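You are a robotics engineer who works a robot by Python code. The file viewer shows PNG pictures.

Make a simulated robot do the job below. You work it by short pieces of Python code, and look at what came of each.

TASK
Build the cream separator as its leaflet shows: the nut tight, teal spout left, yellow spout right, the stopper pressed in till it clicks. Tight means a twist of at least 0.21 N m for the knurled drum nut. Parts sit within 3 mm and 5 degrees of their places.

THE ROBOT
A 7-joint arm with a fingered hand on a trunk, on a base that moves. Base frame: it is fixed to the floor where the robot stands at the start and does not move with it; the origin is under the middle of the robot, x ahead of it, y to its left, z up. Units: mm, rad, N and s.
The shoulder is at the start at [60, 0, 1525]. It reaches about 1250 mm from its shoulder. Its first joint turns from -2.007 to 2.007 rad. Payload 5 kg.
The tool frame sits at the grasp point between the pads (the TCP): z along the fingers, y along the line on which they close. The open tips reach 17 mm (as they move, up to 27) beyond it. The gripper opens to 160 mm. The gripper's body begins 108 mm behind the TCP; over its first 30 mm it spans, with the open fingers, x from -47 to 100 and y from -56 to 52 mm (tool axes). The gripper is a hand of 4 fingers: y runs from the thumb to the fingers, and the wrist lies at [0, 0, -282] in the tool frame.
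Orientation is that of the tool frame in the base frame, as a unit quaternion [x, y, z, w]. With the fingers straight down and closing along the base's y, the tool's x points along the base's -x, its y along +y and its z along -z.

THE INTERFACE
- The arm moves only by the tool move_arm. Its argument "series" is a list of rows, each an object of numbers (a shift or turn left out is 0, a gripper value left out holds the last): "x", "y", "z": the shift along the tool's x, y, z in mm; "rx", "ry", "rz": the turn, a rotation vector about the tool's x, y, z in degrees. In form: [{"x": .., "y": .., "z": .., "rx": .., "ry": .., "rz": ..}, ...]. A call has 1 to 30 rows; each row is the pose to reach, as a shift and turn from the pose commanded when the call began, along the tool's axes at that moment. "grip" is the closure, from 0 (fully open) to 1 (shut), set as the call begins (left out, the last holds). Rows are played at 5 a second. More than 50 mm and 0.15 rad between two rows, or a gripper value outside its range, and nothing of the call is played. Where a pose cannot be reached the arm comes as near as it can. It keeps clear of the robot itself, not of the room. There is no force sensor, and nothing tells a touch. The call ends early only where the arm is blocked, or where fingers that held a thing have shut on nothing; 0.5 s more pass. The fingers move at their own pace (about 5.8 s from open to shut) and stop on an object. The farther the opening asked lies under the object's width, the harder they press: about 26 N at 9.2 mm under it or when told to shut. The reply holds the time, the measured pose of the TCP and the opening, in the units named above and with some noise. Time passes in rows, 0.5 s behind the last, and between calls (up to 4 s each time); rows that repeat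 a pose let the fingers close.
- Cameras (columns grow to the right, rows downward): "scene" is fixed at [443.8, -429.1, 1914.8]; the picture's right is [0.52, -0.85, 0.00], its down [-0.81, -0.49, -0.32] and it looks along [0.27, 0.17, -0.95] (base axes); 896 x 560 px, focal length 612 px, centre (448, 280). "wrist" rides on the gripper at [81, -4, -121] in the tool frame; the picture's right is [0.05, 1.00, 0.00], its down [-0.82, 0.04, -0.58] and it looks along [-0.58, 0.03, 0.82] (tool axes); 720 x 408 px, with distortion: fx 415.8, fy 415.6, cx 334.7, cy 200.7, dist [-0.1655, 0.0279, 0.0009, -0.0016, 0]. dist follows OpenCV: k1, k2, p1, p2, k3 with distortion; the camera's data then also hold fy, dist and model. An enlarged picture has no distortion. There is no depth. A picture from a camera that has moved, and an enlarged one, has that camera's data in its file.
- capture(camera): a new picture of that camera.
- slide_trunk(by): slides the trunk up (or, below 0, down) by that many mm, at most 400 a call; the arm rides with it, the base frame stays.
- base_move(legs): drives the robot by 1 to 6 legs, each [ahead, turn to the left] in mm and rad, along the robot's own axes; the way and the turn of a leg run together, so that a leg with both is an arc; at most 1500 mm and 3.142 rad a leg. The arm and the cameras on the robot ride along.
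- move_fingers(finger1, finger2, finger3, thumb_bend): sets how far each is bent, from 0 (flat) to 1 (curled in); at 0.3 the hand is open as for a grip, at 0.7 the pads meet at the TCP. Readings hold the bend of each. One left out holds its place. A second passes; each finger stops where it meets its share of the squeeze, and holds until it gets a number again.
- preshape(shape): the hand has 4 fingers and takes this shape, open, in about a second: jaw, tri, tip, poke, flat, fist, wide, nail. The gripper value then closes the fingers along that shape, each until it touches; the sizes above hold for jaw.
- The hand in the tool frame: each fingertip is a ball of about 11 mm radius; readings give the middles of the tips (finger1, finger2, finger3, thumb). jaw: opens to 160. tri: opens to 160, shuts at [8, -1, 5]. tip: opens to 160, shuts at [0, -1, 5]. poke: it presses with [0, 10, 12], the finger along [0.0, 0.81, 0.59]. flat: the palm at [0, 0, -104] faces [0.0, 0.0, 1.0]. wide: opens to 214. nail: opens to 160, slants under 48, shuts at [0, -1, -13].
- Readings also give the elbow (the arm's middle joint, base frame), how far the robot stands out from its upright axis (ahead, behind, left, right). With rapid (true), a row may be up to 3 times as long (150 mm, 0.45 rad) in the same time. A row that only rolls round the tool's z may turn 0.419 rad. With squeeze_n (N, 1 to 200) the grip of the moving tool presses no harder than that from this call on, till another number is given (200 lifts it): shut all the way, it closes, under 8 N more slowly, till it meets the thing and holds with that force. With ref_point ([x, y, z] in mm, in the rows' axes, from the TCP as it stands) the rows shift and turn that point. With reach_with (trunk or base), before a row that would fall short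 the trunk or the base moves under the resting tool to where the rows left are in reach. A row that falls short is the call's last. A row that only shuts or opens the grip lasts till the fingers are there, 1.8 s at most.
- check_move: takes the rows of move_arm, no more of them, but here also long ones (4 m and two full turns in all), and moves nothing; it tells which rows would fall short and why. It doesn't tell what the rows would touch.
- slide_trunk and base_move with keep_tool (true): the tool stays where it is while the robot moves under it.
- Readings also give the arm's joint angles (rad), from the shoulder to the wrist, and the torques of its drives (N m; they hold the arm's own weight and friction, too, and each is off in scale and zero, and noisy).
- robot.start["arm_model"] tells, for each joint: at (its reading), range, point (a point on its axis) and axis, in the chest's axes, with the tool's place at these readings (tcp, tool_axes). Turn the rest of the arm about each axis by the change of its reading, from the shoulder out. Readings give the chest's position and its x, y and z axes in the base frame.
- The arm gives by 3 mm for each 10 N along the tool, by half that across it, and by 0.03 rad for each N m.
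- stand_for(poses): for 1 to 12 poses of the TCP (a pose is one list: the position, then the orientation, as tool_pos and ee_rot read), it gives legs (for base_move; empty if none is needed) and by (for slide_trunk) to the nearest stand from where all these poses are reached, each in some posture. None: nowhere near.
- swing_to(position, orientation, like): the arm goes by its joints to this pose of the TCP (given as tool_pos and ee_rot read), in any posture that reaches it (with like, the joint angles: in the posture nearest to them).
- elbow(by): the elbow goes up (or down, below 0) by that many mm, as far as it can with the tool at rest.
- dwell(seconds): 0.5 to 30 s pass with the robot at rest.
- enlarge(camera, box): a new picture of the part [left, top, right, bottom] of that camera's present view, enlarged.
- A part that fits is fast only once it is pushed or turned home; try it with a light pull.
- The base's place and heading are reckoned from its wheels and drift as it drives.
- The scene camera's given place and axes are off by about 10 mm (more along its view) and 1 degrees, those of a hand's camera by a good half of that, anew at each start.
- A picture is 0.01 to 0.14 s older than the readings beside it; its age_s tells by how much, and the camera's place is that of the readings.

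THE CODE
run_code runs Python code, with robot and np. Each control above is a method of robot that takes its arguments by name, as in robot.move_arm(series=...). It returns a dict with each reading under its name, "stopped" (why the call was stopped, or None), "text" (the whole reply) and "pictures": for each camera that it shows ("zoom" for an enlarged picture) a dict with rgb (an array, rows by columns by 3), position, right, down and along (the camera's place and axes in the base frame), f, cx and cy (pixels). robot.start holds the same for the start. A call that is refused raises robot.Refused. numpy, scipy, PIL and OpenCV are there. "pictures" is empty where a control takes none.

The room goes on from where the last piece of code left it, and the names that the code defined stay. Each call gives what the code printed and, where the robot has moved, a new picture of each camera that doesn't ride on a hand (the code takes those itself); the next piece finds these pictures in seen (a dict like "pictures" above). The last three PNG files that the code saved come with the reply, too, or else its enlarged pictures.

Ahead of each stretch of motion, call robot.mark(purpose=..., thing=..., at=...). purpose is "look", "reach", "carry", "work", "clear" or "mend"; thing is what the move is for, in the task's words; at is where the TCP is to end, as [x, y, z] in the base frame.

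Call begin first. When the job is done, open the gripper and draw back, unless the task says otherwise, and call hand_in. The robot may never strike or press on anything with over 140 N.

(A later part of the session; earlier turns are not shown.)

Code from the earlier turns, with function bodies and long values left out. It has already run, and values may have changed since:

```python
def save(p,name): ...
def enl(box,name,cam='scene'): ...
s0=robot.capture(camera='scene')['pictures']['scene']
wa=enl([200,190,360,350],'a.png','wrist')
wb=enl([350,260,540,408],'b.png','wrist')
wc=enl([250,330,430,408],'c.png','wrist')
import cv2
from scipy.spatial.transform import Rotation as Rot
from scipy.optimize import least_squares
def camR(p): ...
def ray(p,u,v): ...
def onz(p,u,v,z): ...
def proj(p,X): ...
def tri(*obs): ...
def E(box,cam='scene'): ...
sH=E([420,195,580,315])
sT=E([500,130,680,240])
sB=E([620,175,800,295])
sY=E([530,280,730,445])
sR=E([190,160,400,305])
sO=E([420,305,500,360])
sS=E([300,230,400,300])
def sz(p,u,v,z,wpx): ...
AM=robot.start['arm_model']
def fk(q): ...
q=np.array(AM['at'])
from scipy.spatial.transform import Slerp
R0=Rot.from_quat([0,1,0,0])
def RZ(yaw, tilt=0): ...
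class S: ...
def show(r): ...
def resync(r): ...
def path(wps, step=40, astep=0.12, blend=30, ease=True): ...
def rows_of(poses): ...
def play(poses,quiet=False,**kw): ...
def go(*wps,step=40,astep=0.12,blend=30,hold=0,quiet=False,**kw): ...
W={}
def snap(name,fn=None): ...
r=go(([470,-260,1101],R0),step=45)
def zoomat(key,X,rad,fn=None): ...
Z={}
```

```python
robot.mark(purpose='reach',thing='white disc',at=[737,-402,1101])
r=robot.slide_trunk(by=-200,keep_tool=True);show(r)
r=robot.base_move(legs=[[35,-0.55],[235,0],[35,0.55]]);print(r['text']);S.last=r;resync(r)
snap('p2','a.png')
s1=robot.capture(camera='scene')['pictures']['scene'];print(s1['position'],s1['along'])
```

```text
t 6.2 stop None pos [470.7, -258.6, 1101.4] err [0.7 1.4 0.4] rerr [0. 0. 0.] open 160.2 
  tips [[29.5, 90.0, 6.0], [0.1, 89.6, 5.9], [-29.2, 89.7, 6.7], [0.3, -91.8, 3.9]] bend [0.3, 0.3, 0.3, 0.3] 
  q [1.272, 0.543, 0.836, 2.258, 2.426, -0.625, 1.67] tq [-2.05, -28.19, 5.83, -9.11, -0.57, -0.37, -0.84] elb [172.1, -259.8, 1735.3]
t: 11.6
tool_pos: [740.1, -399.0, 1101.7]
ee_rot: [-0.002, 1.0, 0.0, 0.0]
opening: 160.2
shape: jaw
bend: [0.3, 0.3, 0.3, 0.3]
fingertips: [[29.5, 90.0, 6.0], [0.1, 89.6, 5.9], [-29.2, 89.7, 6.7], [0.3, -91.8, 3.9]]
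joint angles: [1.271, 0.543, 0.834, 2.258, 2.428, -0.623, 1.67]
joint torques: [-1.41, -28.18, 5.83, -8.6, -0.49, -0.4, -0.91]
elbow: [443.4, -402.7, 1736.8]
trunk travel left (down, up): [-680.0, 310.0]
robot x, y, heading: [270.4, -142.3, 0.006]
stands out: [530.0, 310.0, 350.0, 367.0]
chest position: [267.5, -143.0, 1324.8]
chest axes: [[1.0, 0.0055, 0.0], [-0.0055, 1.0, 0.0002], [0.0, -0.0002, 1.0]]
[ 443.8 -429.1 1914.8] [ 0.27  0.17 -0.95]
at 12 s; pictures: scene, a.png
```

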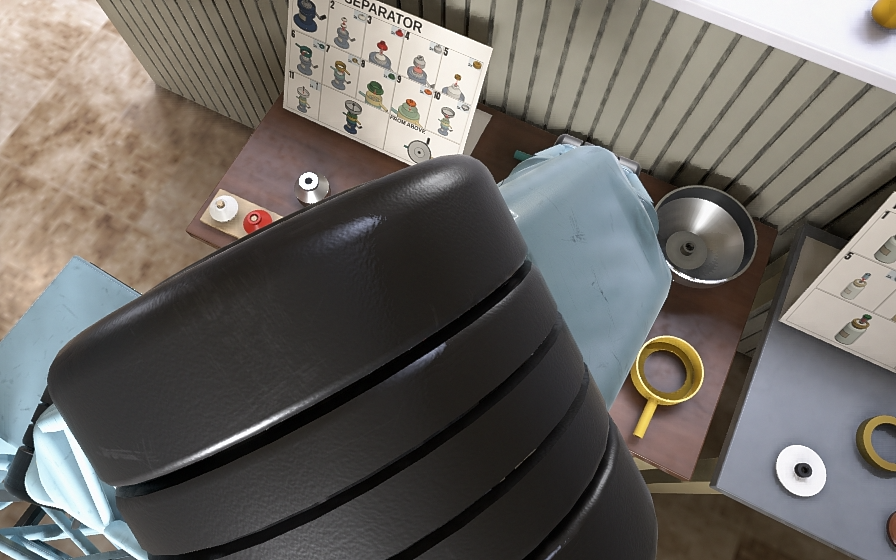

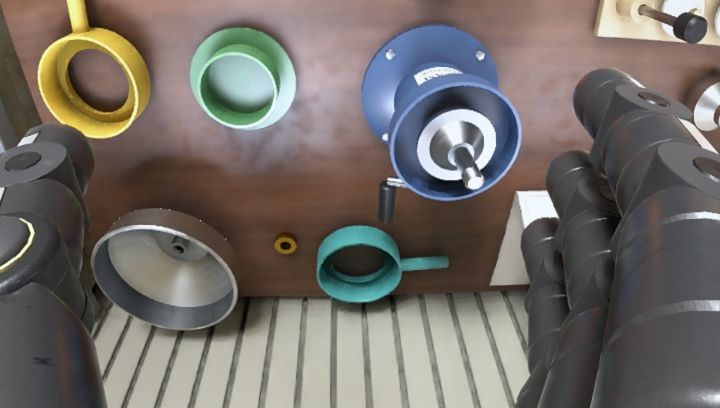

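```python
Z['p2H']=zoomat('p2',[838,-275,900],75,'a.png')
Z['p2Hb']=zoomat('p2',[838,-275,740],95)
Z['p2G']=zoomat('p2',[835,-498,760],75)
Z['p2Y']=zoomat('p2',[837,-677,760],85)
Z['p2N']=zoomat('p2',[1085,-448,740],55)
Z['p2B']=zoomat('p2',[1085,-610,800],110,'b.png')
Z['p2T']=zoomat('p2',[1108,-310,760],85,'c.png')
print('stopper top',tri((sS,451,155),(Z['p1S'],298,338)))
print('peg top',tri((sS,245,163),(Z['p1S'],413,190)))
print('disc rim',tri((sS,271,196),(Z['p1S'],390,160)))
print('disc top',tri((sS,260,172),(Z['p1S'],404,186)))
print('holder top',tri((sS,504,290),(Z['p1S'],229,186)))
print('board corner',tri((sS,553,513),(Z['p1S'],150,60)),tri((sS,692,248),(Z['p1S'],131,217)))
print('float top',tri((sO,427,274),(Z['p1O'],320,242)))
print('float face',tri((sO,425,292),(Z['p1O'],326,206)))
print('spindle top',tri((sH,406,165),(Z['p1H'],337,284)))
print('flange',tri((sH,395,231),(Z['p1H'],348,140)))
print('rim',tri((sH,395,234),(Z['p1H'],348,135)))
print('leaflet corner',tri((s0,454.5,183.5),(Z['p1H'],638,105)))
```

```text
stopper top (array([702.6 , -62.99, 866.43]), [1.14, 1.14])
peg top (array([695.5 ,   9.53, 780.84]), [1.15, 1.15])
disc rim (array([696.3 ,   7.97, 758.56]), [0.57, 0.57])
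disc top (array([695.97,   6.62, 777.76]), [0.67, 0.67])
holder top (array([702.48, -62.37, 774.14]), [1.43, 1.43])
board corner (array([668.51, -93.18, 732.64]), [1.48, 1.48]) (array([743.78, -87.54, 743.05]), [2.01, 2.01])
float top (array([ 692.94, -302.38,  761.23]), [3.71, 3.71])
float face (array([ 692.76, -302.28,  747.04]), [3.73, 3.73])
spindle top (array([ 838.65, -278.88,  939.88]), [3.69, 3.69])
flange (array([ 838.38, -278.98,  875.05]), [3.7, 3.7])
rim (array([ 838.21, -279.2 ,  872.65]), [3.64, 3.64])
leaflet corner (array([ 975.51, -124.53,  736.84]), [2.66, 2.66])
at 12 s; pictures: a.png, b.png, c.png
```

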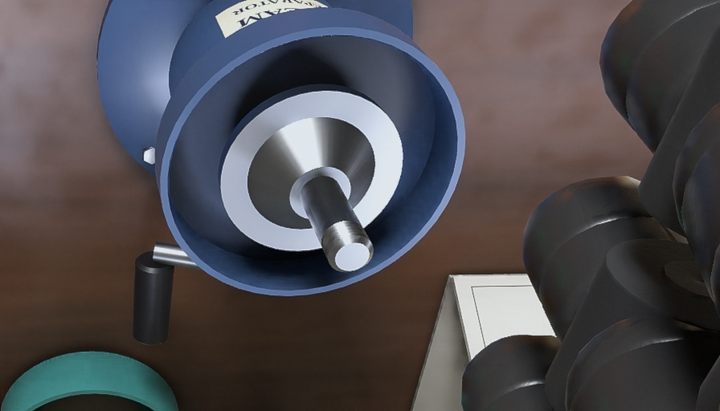

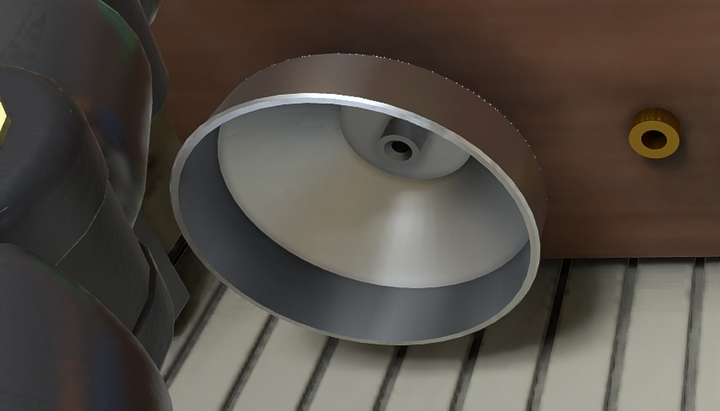

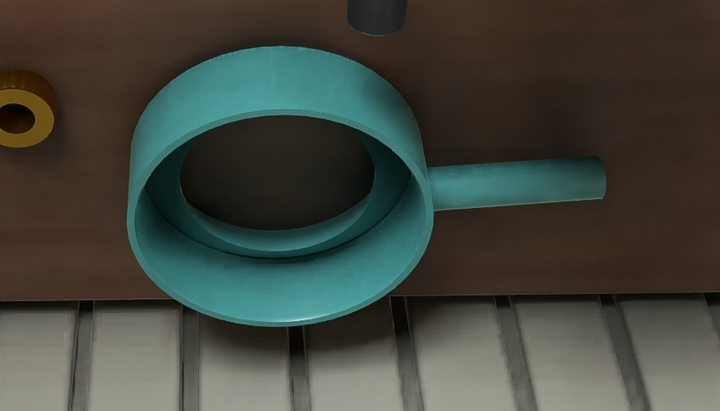

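```python
robot.mark(purpose='reach',thing='white disc',at=[686,70,900])
go(([715,-200,1040],RZ(40)),grip=0.2)
snap('p3','a.png')
Z['p3H']=zoomat('p3',[838,-279,900],75)
Z['p3S']=zoomat('p3',[700,-30,790],80)
Z['p3Hood']=zoomat('p3',[797,118,770],60)
go(([686,70,900],RZ(96)),grip=0.45)
snap('p4','b.png')
Z['p4D']=zoomat('p4',[686,90,765],45,'c.png')
Z['p4R']=zoomat('p4',[678,172,765],45)
Z['p4W']=zoomat('p4',[668,252,765],45)
Z['p4W3']=zoomat('p4',[696,8,765],45)
Z['p4Hood']=zoomat('p4',[797,118,770],55)
```

```text
t 13.5 stop None pos [714.6, -200.2, 1039.0] err [-0.4 -0.2 -1. ] rerr [-0.18 -0.19 -0.12] open 127.9 
  tips [[30.0, 75.7, 7.4], [0.4, 75.4, 7.1], [-29.8, 74.8, 7.3], [0.0, -76.7, 3.8]] bend [0.38, 0.38, 0.38, 0.39] 
  q [0.864, 0.583, 0.796, 2.489, 2.039, -0.459, 1.777] tq [-1.58, -26.21, 5.28, -5.46, -0.49, -0.32, -0.89] elb [547.3, -349.3, 1726.4]
t 16.0 stop None pos [683.8, 68.7, 899.5] err [-2.2 -1.3 -0.5] rerr [0.16 0.01 0.32] open 88.6 
  tips [[30.1, 54.2, 6.9], [-0.1, 53.4, 7.0], [-30.3, 54.1, 6.5], [0.2, -57.3, 3.9]] bend [0.48, 0.48, 0.48, 0.48] 
  q [0.119, 0.984, 0.689, 2.381, 1.414, -0.565, 1.96] tq [-1.97, -34.34, 8.16, -0.2, -0.47, -0.4, -0.86] elb [761.4, -163.4, 1574.1]
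at 16 s; pictures: scene, a.png, b.png, c.png
```

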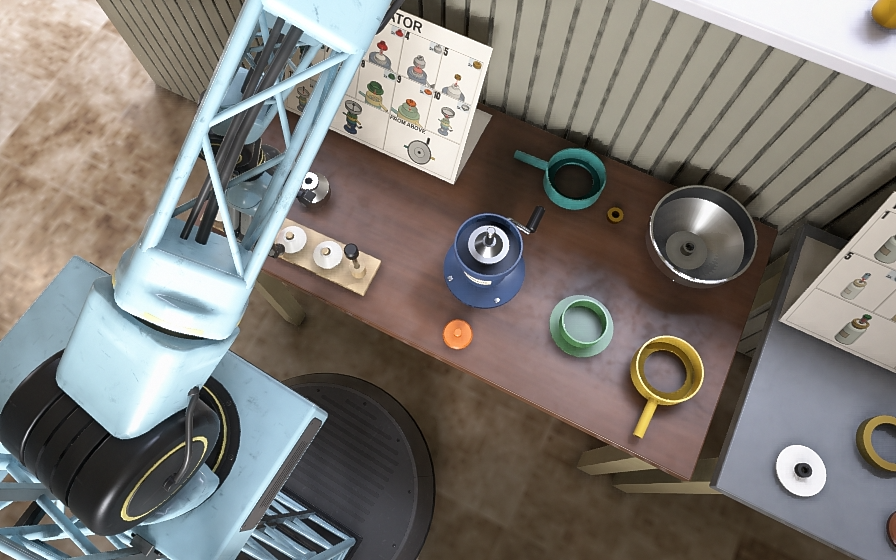

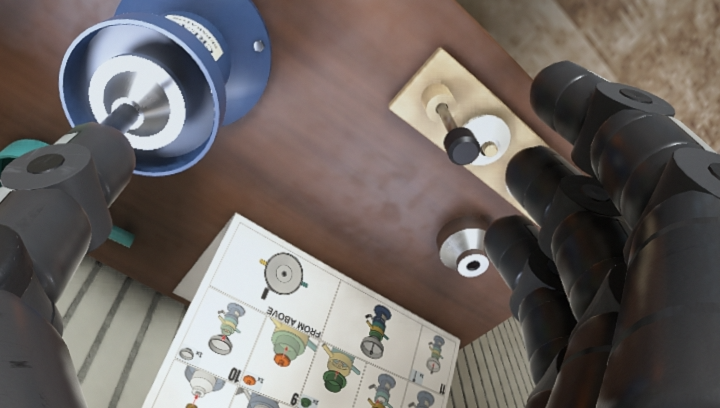

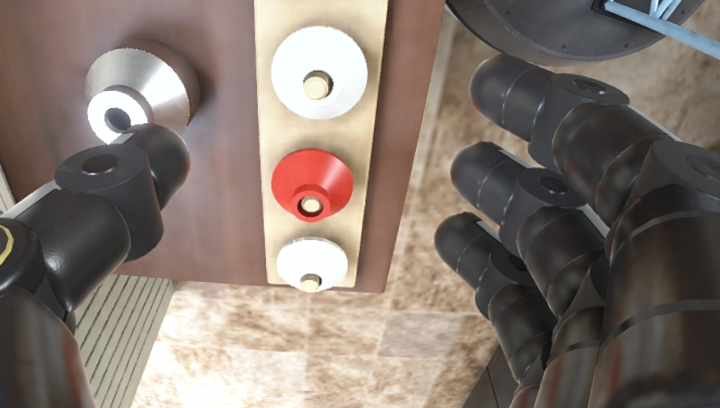

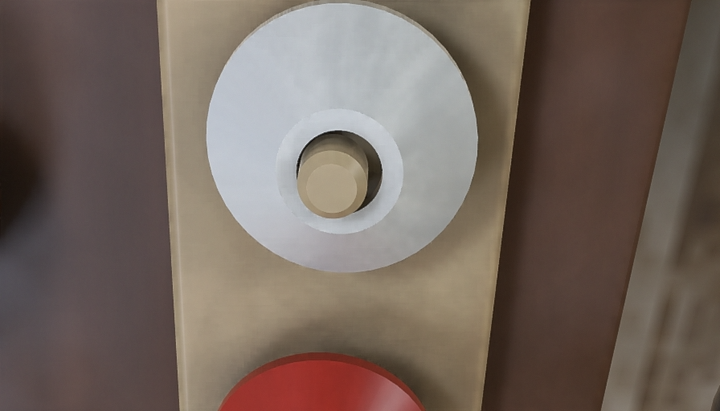

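```python
for k in W: W[k]['key']=k
PT={'spin':[(sH,406,165),(Z['p1H'],337,284),(Z['p2H'],352,257)],
'stop':[(sS,451,155),(Z['p1S'],298,338),(W['p2'],694,30),(W['p3'],463,151)],
'peg3':[(sS,245,163),(Z['p1S'],413,190),(W['p3'],490,150)],
'peg2':[(sR,426,289),(Z['p4D'],332,188)],
'pegr':[(sR,290,225),(W['p4'],311,206)],
'peg1':[(sR,158,167),(W['p4'],311,285)],
'hood':[(sR,500,80),(W['p3'],472,265),(W['p4'],118,119)],
'leaf':[(s0,454.5,183.5),(Z['p1H'],638,105),(Z['p2H'],451,275),(W['p3'],237,213)],
'nut':[(sT,575,426),(wc,621,257),(Z['p1H'],61,220),(Z['p2B'],653,139)],
'boss':[(sB,353,334),(Z['p2B'],398,148)],
'float':[(sO,427,274),(Z['p1O'],320,242)],
'boltR':[(sH,433,491),(wb,496,83),(W['p2'],390,55),(W['p1'],271,236)],
'boltL':[(sH,215,387),(W['p2'],480,55),(W['p1'],342,234),(W['p3'],258,46)],
'flange':[(sH,395,231),(Z['p1H'],348,140),(Z['p2H'],312,171),(W['p3'],137,102)]}
CAL={'w':np.zeros(6),'s':np.zeros(6),'o':np.zeros(3),'n':{}}
def cor(p,C=None):
    C=C or CAL;k=p['key'];R=camR(p);U,_,Vt=np.linalg.svd(R);R=U@Vt;o=np.array(p['position'],float)
    e=C['s'] if k.startswith('scene') else C['w']
    o=o+R@e[:3];R=R@Rot.from_rotvec(e[3:]/1000).as_matrix()
    if k in('start','p1'):
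        Q=Rot.from_rotvec([0,0,C['o'][2]/1000]).as_matrix();c=np.array([270,-142,0]);o=Q@(o-c)+c+np.r_[C['o'][:2],0];R=Q@R
    if k in C['n']:
        n=C['n'][k];o=o+n[:3];R=Rot.from_rotvec(n[3:]/1000).as_matrix()@R
    q=dict(p);q.update(position=o,right=R[:,0],down=R[:,1],along=R[:,2]);return q
names=list(PT)
def f(x):
    C={'w':x[:6],'s':x[6:12],'o':x[12:15],'n':{}};res=[x[:3]/4,x[3:6]/8,x[6:9]/10,x[9:12]/15,x[12:15]/6]
    for i,n in enumerate(names):
        for p,u,v in PT[n]: res.append((proj(cor(p,C),x[15+3*i:18+3*i])[0]-[u,v])/p['f']/0.0015)
    return np.concatenate(res)
x0=np.r_[np.zeros(15),np.concatenate([tri(*PT[n])[0] for n in names])]
sol=least_squares(f,x0);x=sol.x;CAL.update(w=x[:6],s=x[6:12],o=x[12:15]);print(CAL,sol.cost)
print(np.sqrt(np.diag(np.linalg.inv(sol.jac.T@sol.jac)))[:18])
PX={n:x[15+3*i:18+3*i] for i,n in enumerate(names)}
for n in names: print(n,PX[n],tri(*[(cor(p),u,v) for p,u,v in PT[n]])[1])
save(Z['p4R'],'a.png');save(Z['p4Hood'],'b.png');save(Z['p3H'],'c.png')
```

```text
{'w': array([ 4.42,  8.82,  5.86, -4.49, -5.58,  0.67]), 's': array([ 3.46,  4.01, -0.61,  5.45,  0.93,  4.39]), 'o': array([-1.15, -5.11,  9.22]), 'n': {}} 18.949067753605256
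[1.3  2.51 3.24 3.25 3.57 2.32 6.01 6.48 4.95 5.42 4.99 3.45 1.21 1.84 2.56 1.78 1.34 4.25]
spin [ 840.07 -279.37  947.79] [0.32, 0.21, 0.41]
stop [705.46 -68.61 875.12] [0.99, 1.22, 1.16, 0.78]
peg3 [698.72   2.45 792.35] [1.29, 0.78, 0.82]
peg2 [689.07  86.32 790.87] [1.05, 1.05]
pegr [681.53 162.49 800.17] [0.81, 0.81]
peg1 [671.91 241.9  796.21] [0.3, 0.3]
hood [808.95 121.36 792.03] [0.9, 0.73, 0.36]
leaf [ 973.86 -127.39  749.73] [1.32, 0.42, 0.88, 0.87]
nut [1080.56 -452.44  763.66] [0.44, 0.09, 0.92, 0.83]
boss [1084.34 -610.31  778.14] [0.03, 0.03]
float [ 695.35 -303.46  775.68] [0.34, 0.34]
boltR [ 793.6  -334.61  764.39] [0.84, 0.39, 0.89, 0.67]
boltL [ 785.82 -232.35  762.26] [0.74, 0.34, 0.85, 0.69]
flange [ 837.47 -279.64  886.2 ] [1.1, 0.25, 0.86, 0.91]
at 16 s; pictures: a.png, b.png, c.png
```

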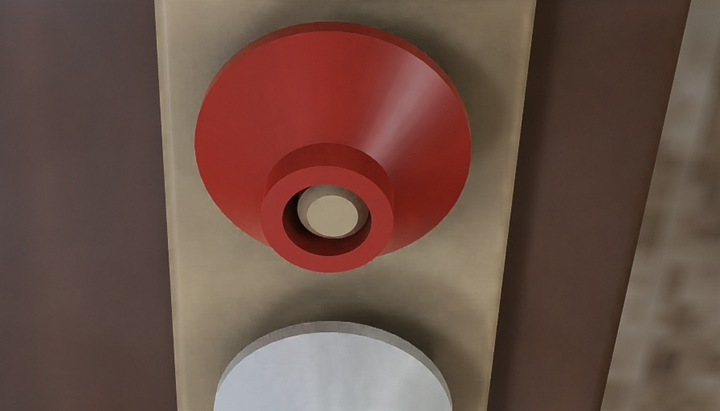

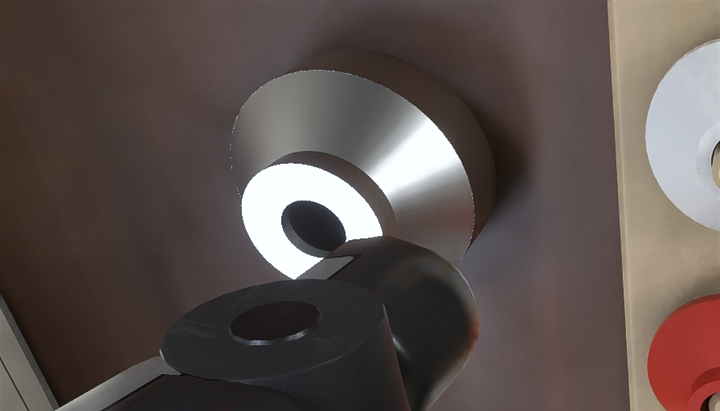

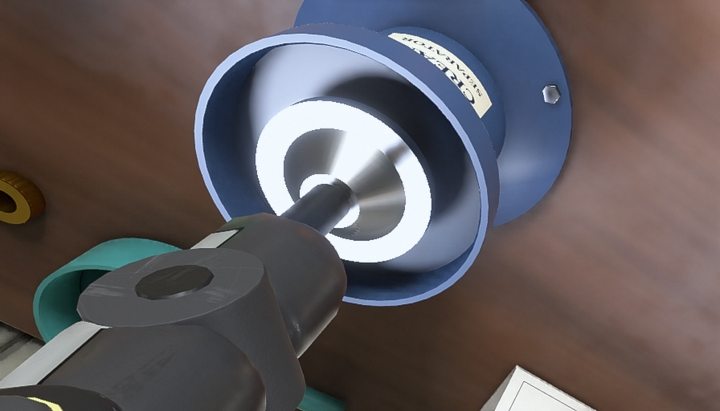

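```python
ts=[];Rs=[]
for k,p in W.items():
    tp,tR=p['meas'];t=tR.inv().apply(p['position']-tp);Rr=tR.inv()*Rot.from_matrix(camR(p));ts.append(t);Rs.append(Rr);print(k,t,np.degrees(Rr.as_rotvec()))
MT=np.mean(ts[1:],0);MR=Rot.concatenate(Rs[1:]).mean()
def toolpose(p):
    R=Rot.from_matrix(camR(p))*MR.inv();return np.array(p['position'])-R.apply(MT),R
def draw(p,curves,fn,scale=1,col=(0,255,0)):
    im=cv2.resize(p['rgb'],None,fx=scale,fy=scale,interpolation=cv2.INTER_CUBIC).copy()
    for c in curves:
        cc=col
        if isinstance(c,tuple): c,cc=c
        for u,v in c:
            if abs(u)<5000 and abs(v)<5000: cv2.circle(im,(int(round((u+.5)*scale-.5)),int(round((v+.5)*scale-.5))),1,cc,-1)
    save(im,fn);return im
def sphere(pc,X,r,n=40):
    d=X-pc['position'];L=np.linalg.norm(d);d/=L;a=np.cross(d,[0.3,0.2,1]);a/=np.linalg.norm(a);b=np.cross(d,a);t=np.linspace(0,2*np.pi,n,endpoint=False)
    return proj(pc,X-d*r*r/L+r*np.sqrt(1-r*r/L/L)*(np.outer(np.cos(t),a)+np.outer(np.sin(t),b)))
Z['p4F']=E([400,40,640,280],'wrist');Z['p4F']['key']='p4'
Z['p4Th']=E([80,110,240,220],'wrist');Z['p4Th']['key']='p4'
tp,tR=toolpose(W['p4']);tips=tp+tR.apply(S.last['fingertips'])
for p,fn in((Z['p4F'],'a.png'),(Z['p4Th'],'b.png')):
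    draw(p,[(sphere(p,X,11),(255,0,0)) for X in tips]+[sphere(cor(p),X,11) for X in tips],fn,2)
```

```text
start [  80.8   -3.6 -122.6] [-28.05 -26.66  83.98]
p1 [  80.7    -4.94 -120.89] [-28.07 -26.66  83.98]
p2 [  82.22   -5.67 -120.3 ] [-28.13 -26.71  83.95]
p3 [  82.08   -5.27 -120.82] [-28.07 -26.58  84.04]
p4 [  79.41   -4.26 -120.92] [-28.08 -26.69  84.03]
at 16 s; pictures: a.png, b.png
```

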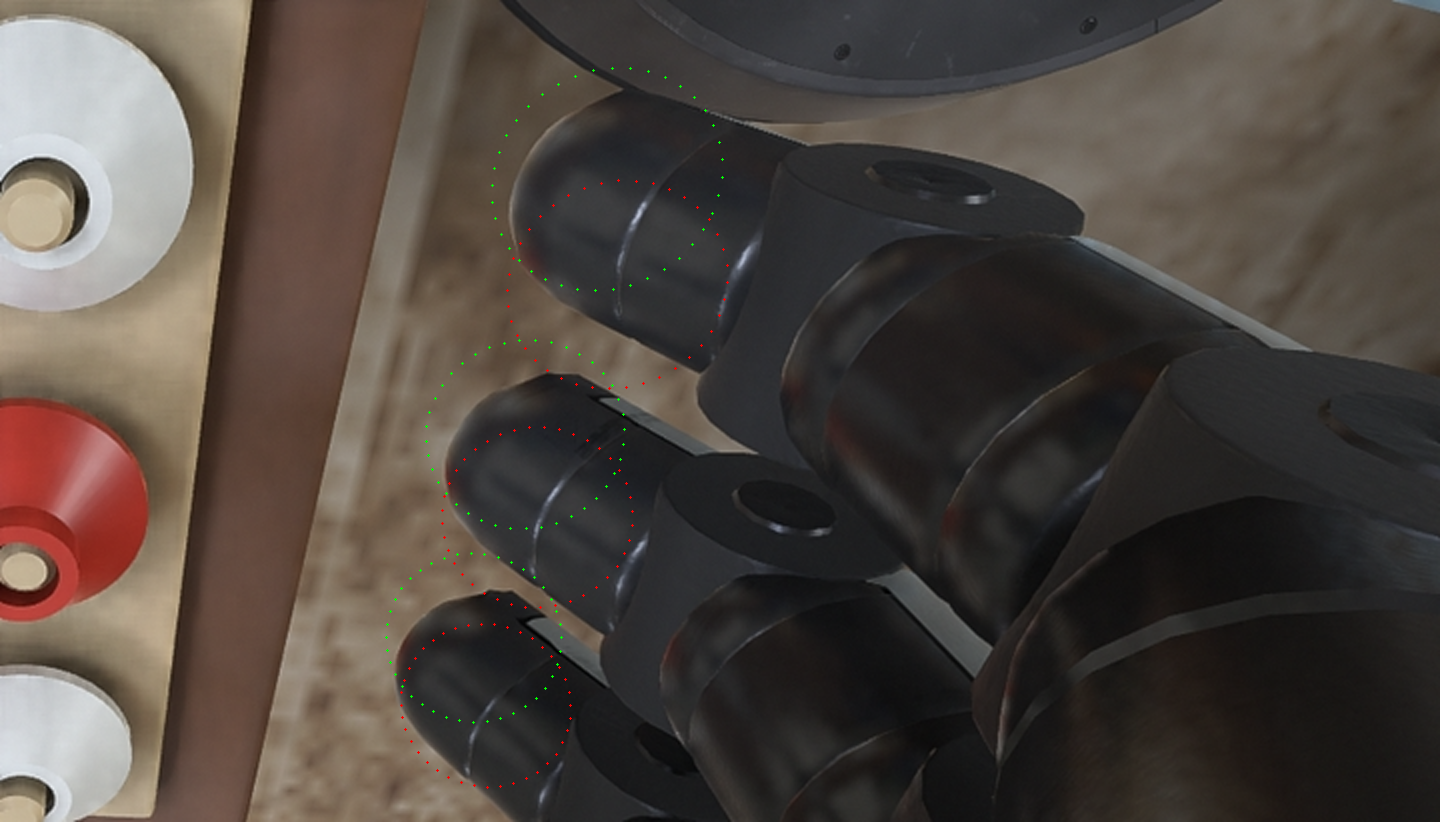

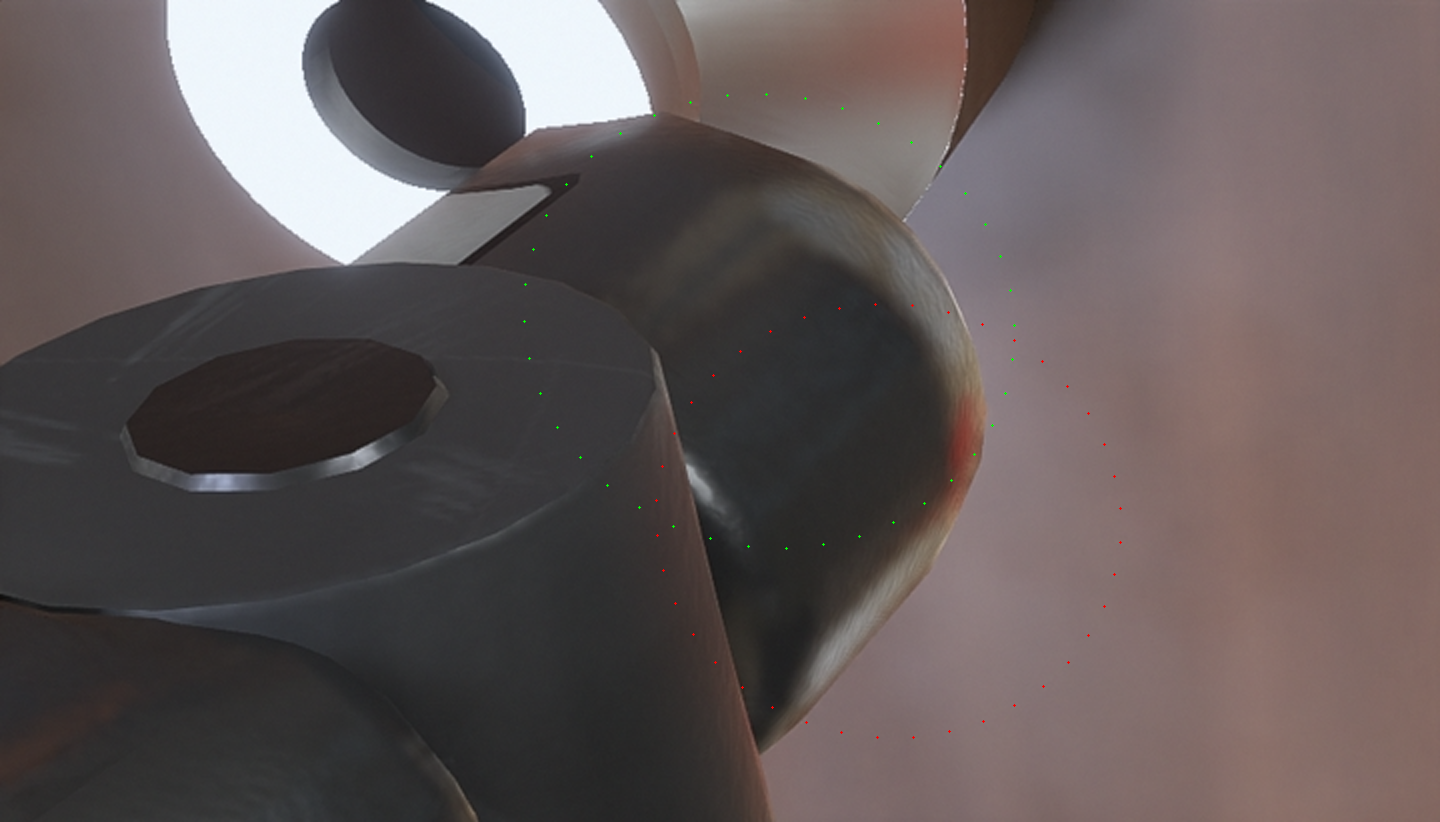

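```python
from scipy.ndimage import map_coordinates,gaussian_filter
def circ(c,r,n=72,R=None):
    t=np.linspace(0,2*np.pi,n,endpoint=False);P=np.c_[r*np.cos(t),r*np.sin(t),0*t]
    return np.array(c)+(P if R is None else R.apply(P))
def grads(p):
    if 'G' not in p:
        im=np.sqrt(p['rgb'].astype(float)+10)*16
        p['G']=[(gaussian_filter(im[...,k],1.0,order=(0,1)),gaussian_filter(im[...,k],1.0,order=(1,0))) for k in range(3)]
    return p['G']
def gmag(p,uv,nn):
    G=grads(p);s=0;co=[uv[...,1],uv[...,0]]
    for gx,gy in G: s=s+(map_coordinates(gx,co,order=1)*nn[...,0]+map_coordinates(gy,co,order=1)*nn[...,1])**2
    return np.sqrt(s)
def normals(uv):
    t=np.roll(uv,-1,0)-np.roll(uv,1,0);t/=np.linalg.norm(t,axis=1)[:,None];return np.c_[t[:,1],-t[:,0]]
def edges(p,uv,w=2.5,thr=3,mask=None):
    nn=normals(uv);s=np.arange(-w,w+.01,.125);q=uv[:,None]+s[None,:,None]*nn[:,None];N=np.broadcast_to(nn[:,None],q.shape)
    g=gmag(p,q,N);g=gaussian_filter(g,(0,3),mode='nearest');i=g.argmax(1);ar=np.arange(len(uv));e=q[ar,i]
    gt=gmag(p,e,np.c_[-nn[:,1],nn[:,0]]);H,Wd=p['rgb'].shape[:2]
    ok=(i>0)&(i<len(s)-1)&(g.max(1)>thr)&(gt<0.45*g.max(1))&(e[:,0]>4)&(e[:,1]>4)&(e[:,0]<Wd-4)&(e[:,1]<H-4)
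    if mask is not None: ok&=mask
    return e[ok]
def rays(pc,uv):
    uv=np.array(uv,float).reshape(-1,2)
    if 'dist' in pc:
        K=np.array([[pc['f'],0,pc['cx']],[0,pc['fy'],pc['cy']],[0,0,1]]);xy=cv2.undistortPoints(uv[:,None],K,np.array(pc['dist']))[:,0]
    else: xy=(uv-[pc['cx'],pc['cy']])/pc['f']
    d=np.c_[xy,np.ones(len(xy))]@camR(pc).T;return d/np.linalg.norm(d,axis=1)[:,None]
def cres(pc,uv,c,r):
    d=rays(pc,uv);o=pc['position'];P=o+d*((c[2]-o[2])/d[:,2])[:,None];return np.linalg.norm(P[:,:2]-c[:2],axis=1)-r
def fitbox(p,box,z=None,r=None,it=(4,2.5,2)):
    pc=cor(p);c0=onz(pc,(box[0]+box[2])/2,(box[1]+box[3])/2,z if z else pc['position'][2]-150)
    un=(lambda x:(np.r_[x[:2],z],x[2])) if r is None else (lambda x:(x,r))
    def g(x):
        uv=proj(pc,circ(*un(x),n=180));return np.r_[uv.min(0),uv.max(0)]-box
    x=least_squares(g,np.r_[c0[:2],20 if r is None else c0[2]]).x
    for w in it:
        e=edges(p,proj(pc,circ(*un(x))),w,2);x=least_squares(lambda x:cres(pc,e,*un(x)),x,loss='cauchy',f_scale=.2).x
    return un(x)
SB={'hro':(sH,(236,86,554,382),884),'hri':(sH,(244,94,546,374),884),'fl':(sH,(300,142,491,320),885),'cb':(sH,(329,168,462,293),885),'sp':(sH,(390,150,423,181),948),
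'go':(sY,(216,65,374,216),788),'gi':(sY,(221,70,369,211),788),'gf':(sY,(176,51,392,260),752),'yo':(sY,(470,189,699,415),790),'yi':(sY,(476,195,693,409),790),
'to':(sT,(229,95,530,362),790),'ti':(sT,(237,102,522,355),790),'no':(sT,(537,392,614,462),763),'ni':(sT,(555,409,595,445),763),
'bo':(sB,(168,47,668,507),840),'bi':(sB,(181,57,657,493),840),'boss':(sB,(323,308,382,362),778),'bfl':(sB,(242,261,436,440),755),
'ff':(sO,(288,158,563,426),760),'ft':(sO,(392,240,462,309),775),'st':(sS,(407,114,496,196),875),'sh':(sS,(443,232,567,346),785),
'd3':(sS,(155,88,388,306),772),'d3t':(sS,(207,123,313,221),788),'d2':(sR,(380,255,492,359),772),'d1':(sR,(118,137,229,238),772),
'ro':(sR,(266,200,315,246),800),'ri':(sR,(274,208,307,238),800),'rr':(sR,(248,192,360,294),772),'ho':(sR,(464,47,537,113),795),'hi':(sR,(484,65,517,95),795)}
CI={}
for n,(p,b,z) in SB.items():
    CI[n]=fitbox(p,np.array(b,float),z,it=(2.5,2));print(n,CI[n])
def sheet(items,fn,cols=3,w=600,h=350):
    rows=(len(items)+cols-1)//cols;out=np.zeros((rows*h,cols*w,3),np.uint8)
    for i,im in enumerate(items):
        im=im['rgb'] if isinstance(im,dict) else im
        out[i//cols*h:i//cols*h+h,i%cols*w:i%cols*w+w]=cv2.resize(im,(w,h),interpolation=cv2.INTER_AREA)
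    save(out,fn)
Z.update(wa=wa,wb=wb,wc=wc,sH=sH,sY=sY,sT=sT,sB=sB,sO=sO,sS=sS,sR=sR)
GR=[(['hro','hri'],['p1H','p2H','p3H']),(['fl','cb'],['p1H','p2H','p3H']),(['sp'],['p1H','p2H']),(['go','gi'],['wb','p1G','p2G']),(['gf'],['p1G','p2G']),(['yo','yi'],['wa','p2Y']),(['to','ti'],['wb','p1H','p2T']),
(['no','ni'],['wc','p1N','p2N']),(['bo','bi'],['p1B','p2B']),(['boss'],['p2B']),(['bfl'],['p2B']),(['ff'],['p1O']),(['ft'],['p1O']),(['st'],['p1S','p3S']),(['sh'],['p1S','p3S']),(['d3'],['p1S','p3S']),(['d3t'],['p1S']),(['d2'],['p4D']),(['d1'],['p4W']),(['ro','ri'],['p4R']),(['rr'],['p4R']),(['ho','hi'],['p3Hood','p4Hood'])]
OBS=[];ims={}
for n,(p,b,z) in SB.items(): OBS.append((n,p,edges(p,proj(cor(p),circ(*CI[n])),2,2)))
so=cor(s0)['position']
def slide(c,r,dz):
    k=(c[2]+dz-so[2])/(c[2]-so[2]);return so+(c-so)*k,r*k
for ns,vs in GR:
    for v in vs:
        p=Z[v];pc=cor(p);best=(-1,)
        pxmm=p['f']/((CI[ns[0]][0]-pc['position'])@pc['along']);m=int(2.5*pxmm)+1
        sh=np.array([(a,b) for a in range(-m,m+1) for b in range(-m,m+1)],float)
        for dz in np.arange(-12,12.1,3):
            uvs=[proj(pc,circ(*slide(*CI[n],dz),n=48)) for n in ns];nn=np.vstack([normals(u) for u in uvs]);uv=np.vstack(uvs)
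            q=uv[None]+sh[:,None];sc=np.sqrt(np.minimum(gmag(p,q,np.broadcast_to(nn[None],q.shape)),20)).mean(1)
            if sc.max()>best[0]: best=(sc.max(),dz,sh[sc.argmax()])
        print(ns,v,best)
        for n in ns:
            e=edges(p,proj(pc,circ(*slide(*CI[n],best[1])))+best[2],2.5,2);OBS.append((n,p,e));ims.setdefault(v,[]).append(e)
L=[draw(Z[v],es,'t.png') for v,es in ims.items()]
sheet(L[:12],'a.png');sheet(L[12:],'b.png')
```

```text
hro (array([ 840.22, -279.69,  884.  ]), np.float64(62.003267679686175))
hri (array([ 840.17, -279.71,  884.  ]), np.float64(58.84895276236801))
fl (array([ 840.19, -279.72,  885.  ]), np.float64(37.10254959655909))
cb (array([ 840.14, -279.72,  885.  ]), np.float64(25.94339025263038))
sp (array([ 840.03, -280.22,  948.  ]), np.float64(6.00870449174557))
go (array([ 835.52, -500.32,  788.  ]), np.float64(44.03774763953151))
gi (array([ 835.39, -500.27,  788.  ]), np.float64(40.98519594096482))
gf (array([ 836.6 , -500.34,  752.  ]), np.float64(62.39676199845096))
yo (array([ 835.15, -675.58,  790.  ]), np.float64(62.07922928010926))
yi (array([ 835.25, -675.66,  790.  ]), np.float64(58.77906061582653))
to (array([1105.37, -342.44,  790.  ]), np.float64(62.10903114912583))
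ti (array([1105.43, -342.4 ,  790.  ]), np.float64(58.942730587190795))
no (array([1080.01, -452.55,  763.  ]), np.float64(16.006974034374373))
ni (array([1080.04, -452.57,  763.  ]), np.float64(8.188617282658079))
bo (array([1088.46, -611.8 ,  840.  ]), np.float64(101.57770031464572))
bi (array([1089.55, -612.06,  840.  ]), np.float64(96.55498919533876))
boss (array([1084.74, -610.54,  778.  ]), np.float64(13.105311023965092))
bfl (array([1087.29, -611.1 ,  755.  ]), np.float64(41.94853673104606))
ff (array([ 696.02, -302.53,  760.  ]), np.float64(26.01298466299005))
ft (array([ 695.62, -302.83,  775.  ]), np.float64(6.516041011742972))
st (array([705.31, -67.13, 875.  ]), np.float64(10.075784253429232))
sh (array([705.3 , -66.17, 785.  ]), np.float64(15.139945300455551))
d3 (array([698.94,   1.92, 772.  ]), np.float64(29.211940407329884))
d3t (array([699.06,   1.92, 788.  ]), np.float64(13.080090976506034))
d2 (array([688.27,  82.91, 772.  ]), np.float64(29.279044898927985))
d1 (array([672.24, 243.47, 772.  ]), np.float64(29.286554045270044))
ro (array([681.51, 162.34, 800.  ]), np.float64(13.101684047670645))
ri (array([681.51, 162.35, 800.  ]), np.float64(8.66825064419646))
rr (array([682.21, 164.46, 772.  ]), np.float64(29.164649266619588))
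ho (array([806.29, 119.16, 795.  ]), np.float64(19.33108582058416))
hi (array([806.29, 119.19, 795.  ]), np.float64(8.609763341438562))
['hro', 'hri'] p1H (np.float64(4.123014597044054), np.float64(-3.0), array([-2.,  5.]))
['hro', 'hri'] p2H (np.float64(4.3185961922578775), np.float64(0.0), array([2., 1.]))
['hro', 'hri'] p3H (np.float64(3.831334774424697), np.float64(0.0), array([0., 1.]))
['fl', 'cb'] p1H (np.float64(3.9105741600436317), np.float64(3.0), array([ 1., -3.]))
['fl', 'cb'] p2H (np.float64(4.142320899018514), np.float64(3.0), array([1., 0.]))
['fl', 'cb'] p3H (np.float64(3.8247821061097014), np.float64(0.0), array([1., 1.]))
['sp'] p1H (np.float64(4.095737170711275), np.float64(0.0), array([ 1., -1.]))
['sp'] p2H (np.float64(4.311333508822575), np.float64(0.0), array([2., 0.]))
['go', 'gi'] wb (np.float64(4.263746409136758), np.float64(6.0), array([-2.,  0.]))
['go', 'gi'] p1G (np.float64(4.187283095776704), np.float64(3.0), array([-2.,  5.]))
['go', 'gi'] p2G (np.float64(4.052699694853145), np.float64(3.0), array([0., 3.]))
['gf'] p1G (np.float64(3.1232002596320267), np.float64(6.0), array([-3.,  6.]))
['gf'] p2G (np.float64(4.2840759057537), np.float64(9.0), array([1., 2.]))
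['yo', 'yi'] wa (np.float64(4.3536704664625345), np.float64(6.0), array([-1.,  1.]))
['yo', 'yi'] p2Y (np.float64(4.084269522158433), np.float64(3.0), array([-1.,  2.]))
['to', 'ti'] wb (np.float64(3.633566936924461), np.float64(6.0), array([0., 0.]))
['to', 'ti'] p1H (np.float64(3.5671143683646123), np.float64(6.0), array([2., 0.]))
['to', 'ti'] p2T (np.float64(3.7495081848884495), np.float64(3.0), array([0., 4.]))
['no', 'ni'] wc (np.float64(4.449444105312545), np.float64(3.0), array([-1., -1.]))
['no', 'ni'] p1N (np.float64(4.319258423678763), np.float64(3.0), array([ 5., -1.]))
['no', 'ni'] p2N (np.float64(4.422809001085678), np.float64(6.0), array([ 2., -1.]))
['bo', 'bi'] p1B (np.float64(2.62576248127128), np.float64(6.0), array([2., 4.]))
['bo', 'bi'] p2B (np.float64(4.114507638180322), np.float64(9.0), array([1., 1.]))
['boss'] p2B (np.float64(2.288088674689011), np.float64(0.0), array([0., 2.]))
['bfl'] p2B (np.float64(1.9549205867657953), np.float64(6.0), array([0., 2.]))
['ff'] p1O (np.float64(4.287762605869763), np.float64(3.0), array([-4., -1.]))
['ft'] p1O (np.float64(4.270727264962827), np.float64(-6.0), array([-10.,  10.]))
['st'] p1S (np.float64(3.189955752047355), np.float64(3.0), array([-2., -1.]))
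['st'] p3S (np.float64(3.4968695527434654), np.float64(6.0), array([-3.,  1.]))
['sh'] p1S (np.float64(2.3808785261223564), np.float64(-3.0), array([-4.,  7.]))
['sh'] p3S (np.float64(2.643669196820743), np.float64(0.0), array([0., 1.]))
['d3'] p1S (np.float64(4.0865105599301295), np.float64(0.0), array([-3.,  2.]))
['d3'] p3S (np.float64(3.4221235992203796), np.float64(0.0), array([-1.,  1.]))
['d3t'] p1S (np.float64(2.3606473474709944), np.float64(3.0), array([-3.,  0.]))
['d2'] p4D (np.float64(4.082279882200415), np.float64(0.0), array([0., 5.]))
['d1'] p4W (np.float64(4.01067018705875), np.float64(3.0), array([-2.,  4.]))
['ro', 'ri'] p4R (np.float64(3.949861757308726), np.float64(-3.0), array([0., 7.]))
['rr'] p4R (np.float64(3.4457754886183047), np.float64(3.0), array([-2.,  5.]))
['ho', 'hi'] p3Hood (np.float64(4.47213595499958), np.float64(-3.0), array([1., 7.]))
['ho', 'hi'] p4Hood (np.float64(3.7247629601897287), np.float64(0.0), array([-5.,  4.]))
at 16 s; pictures: t.png, a.png, b.png
```

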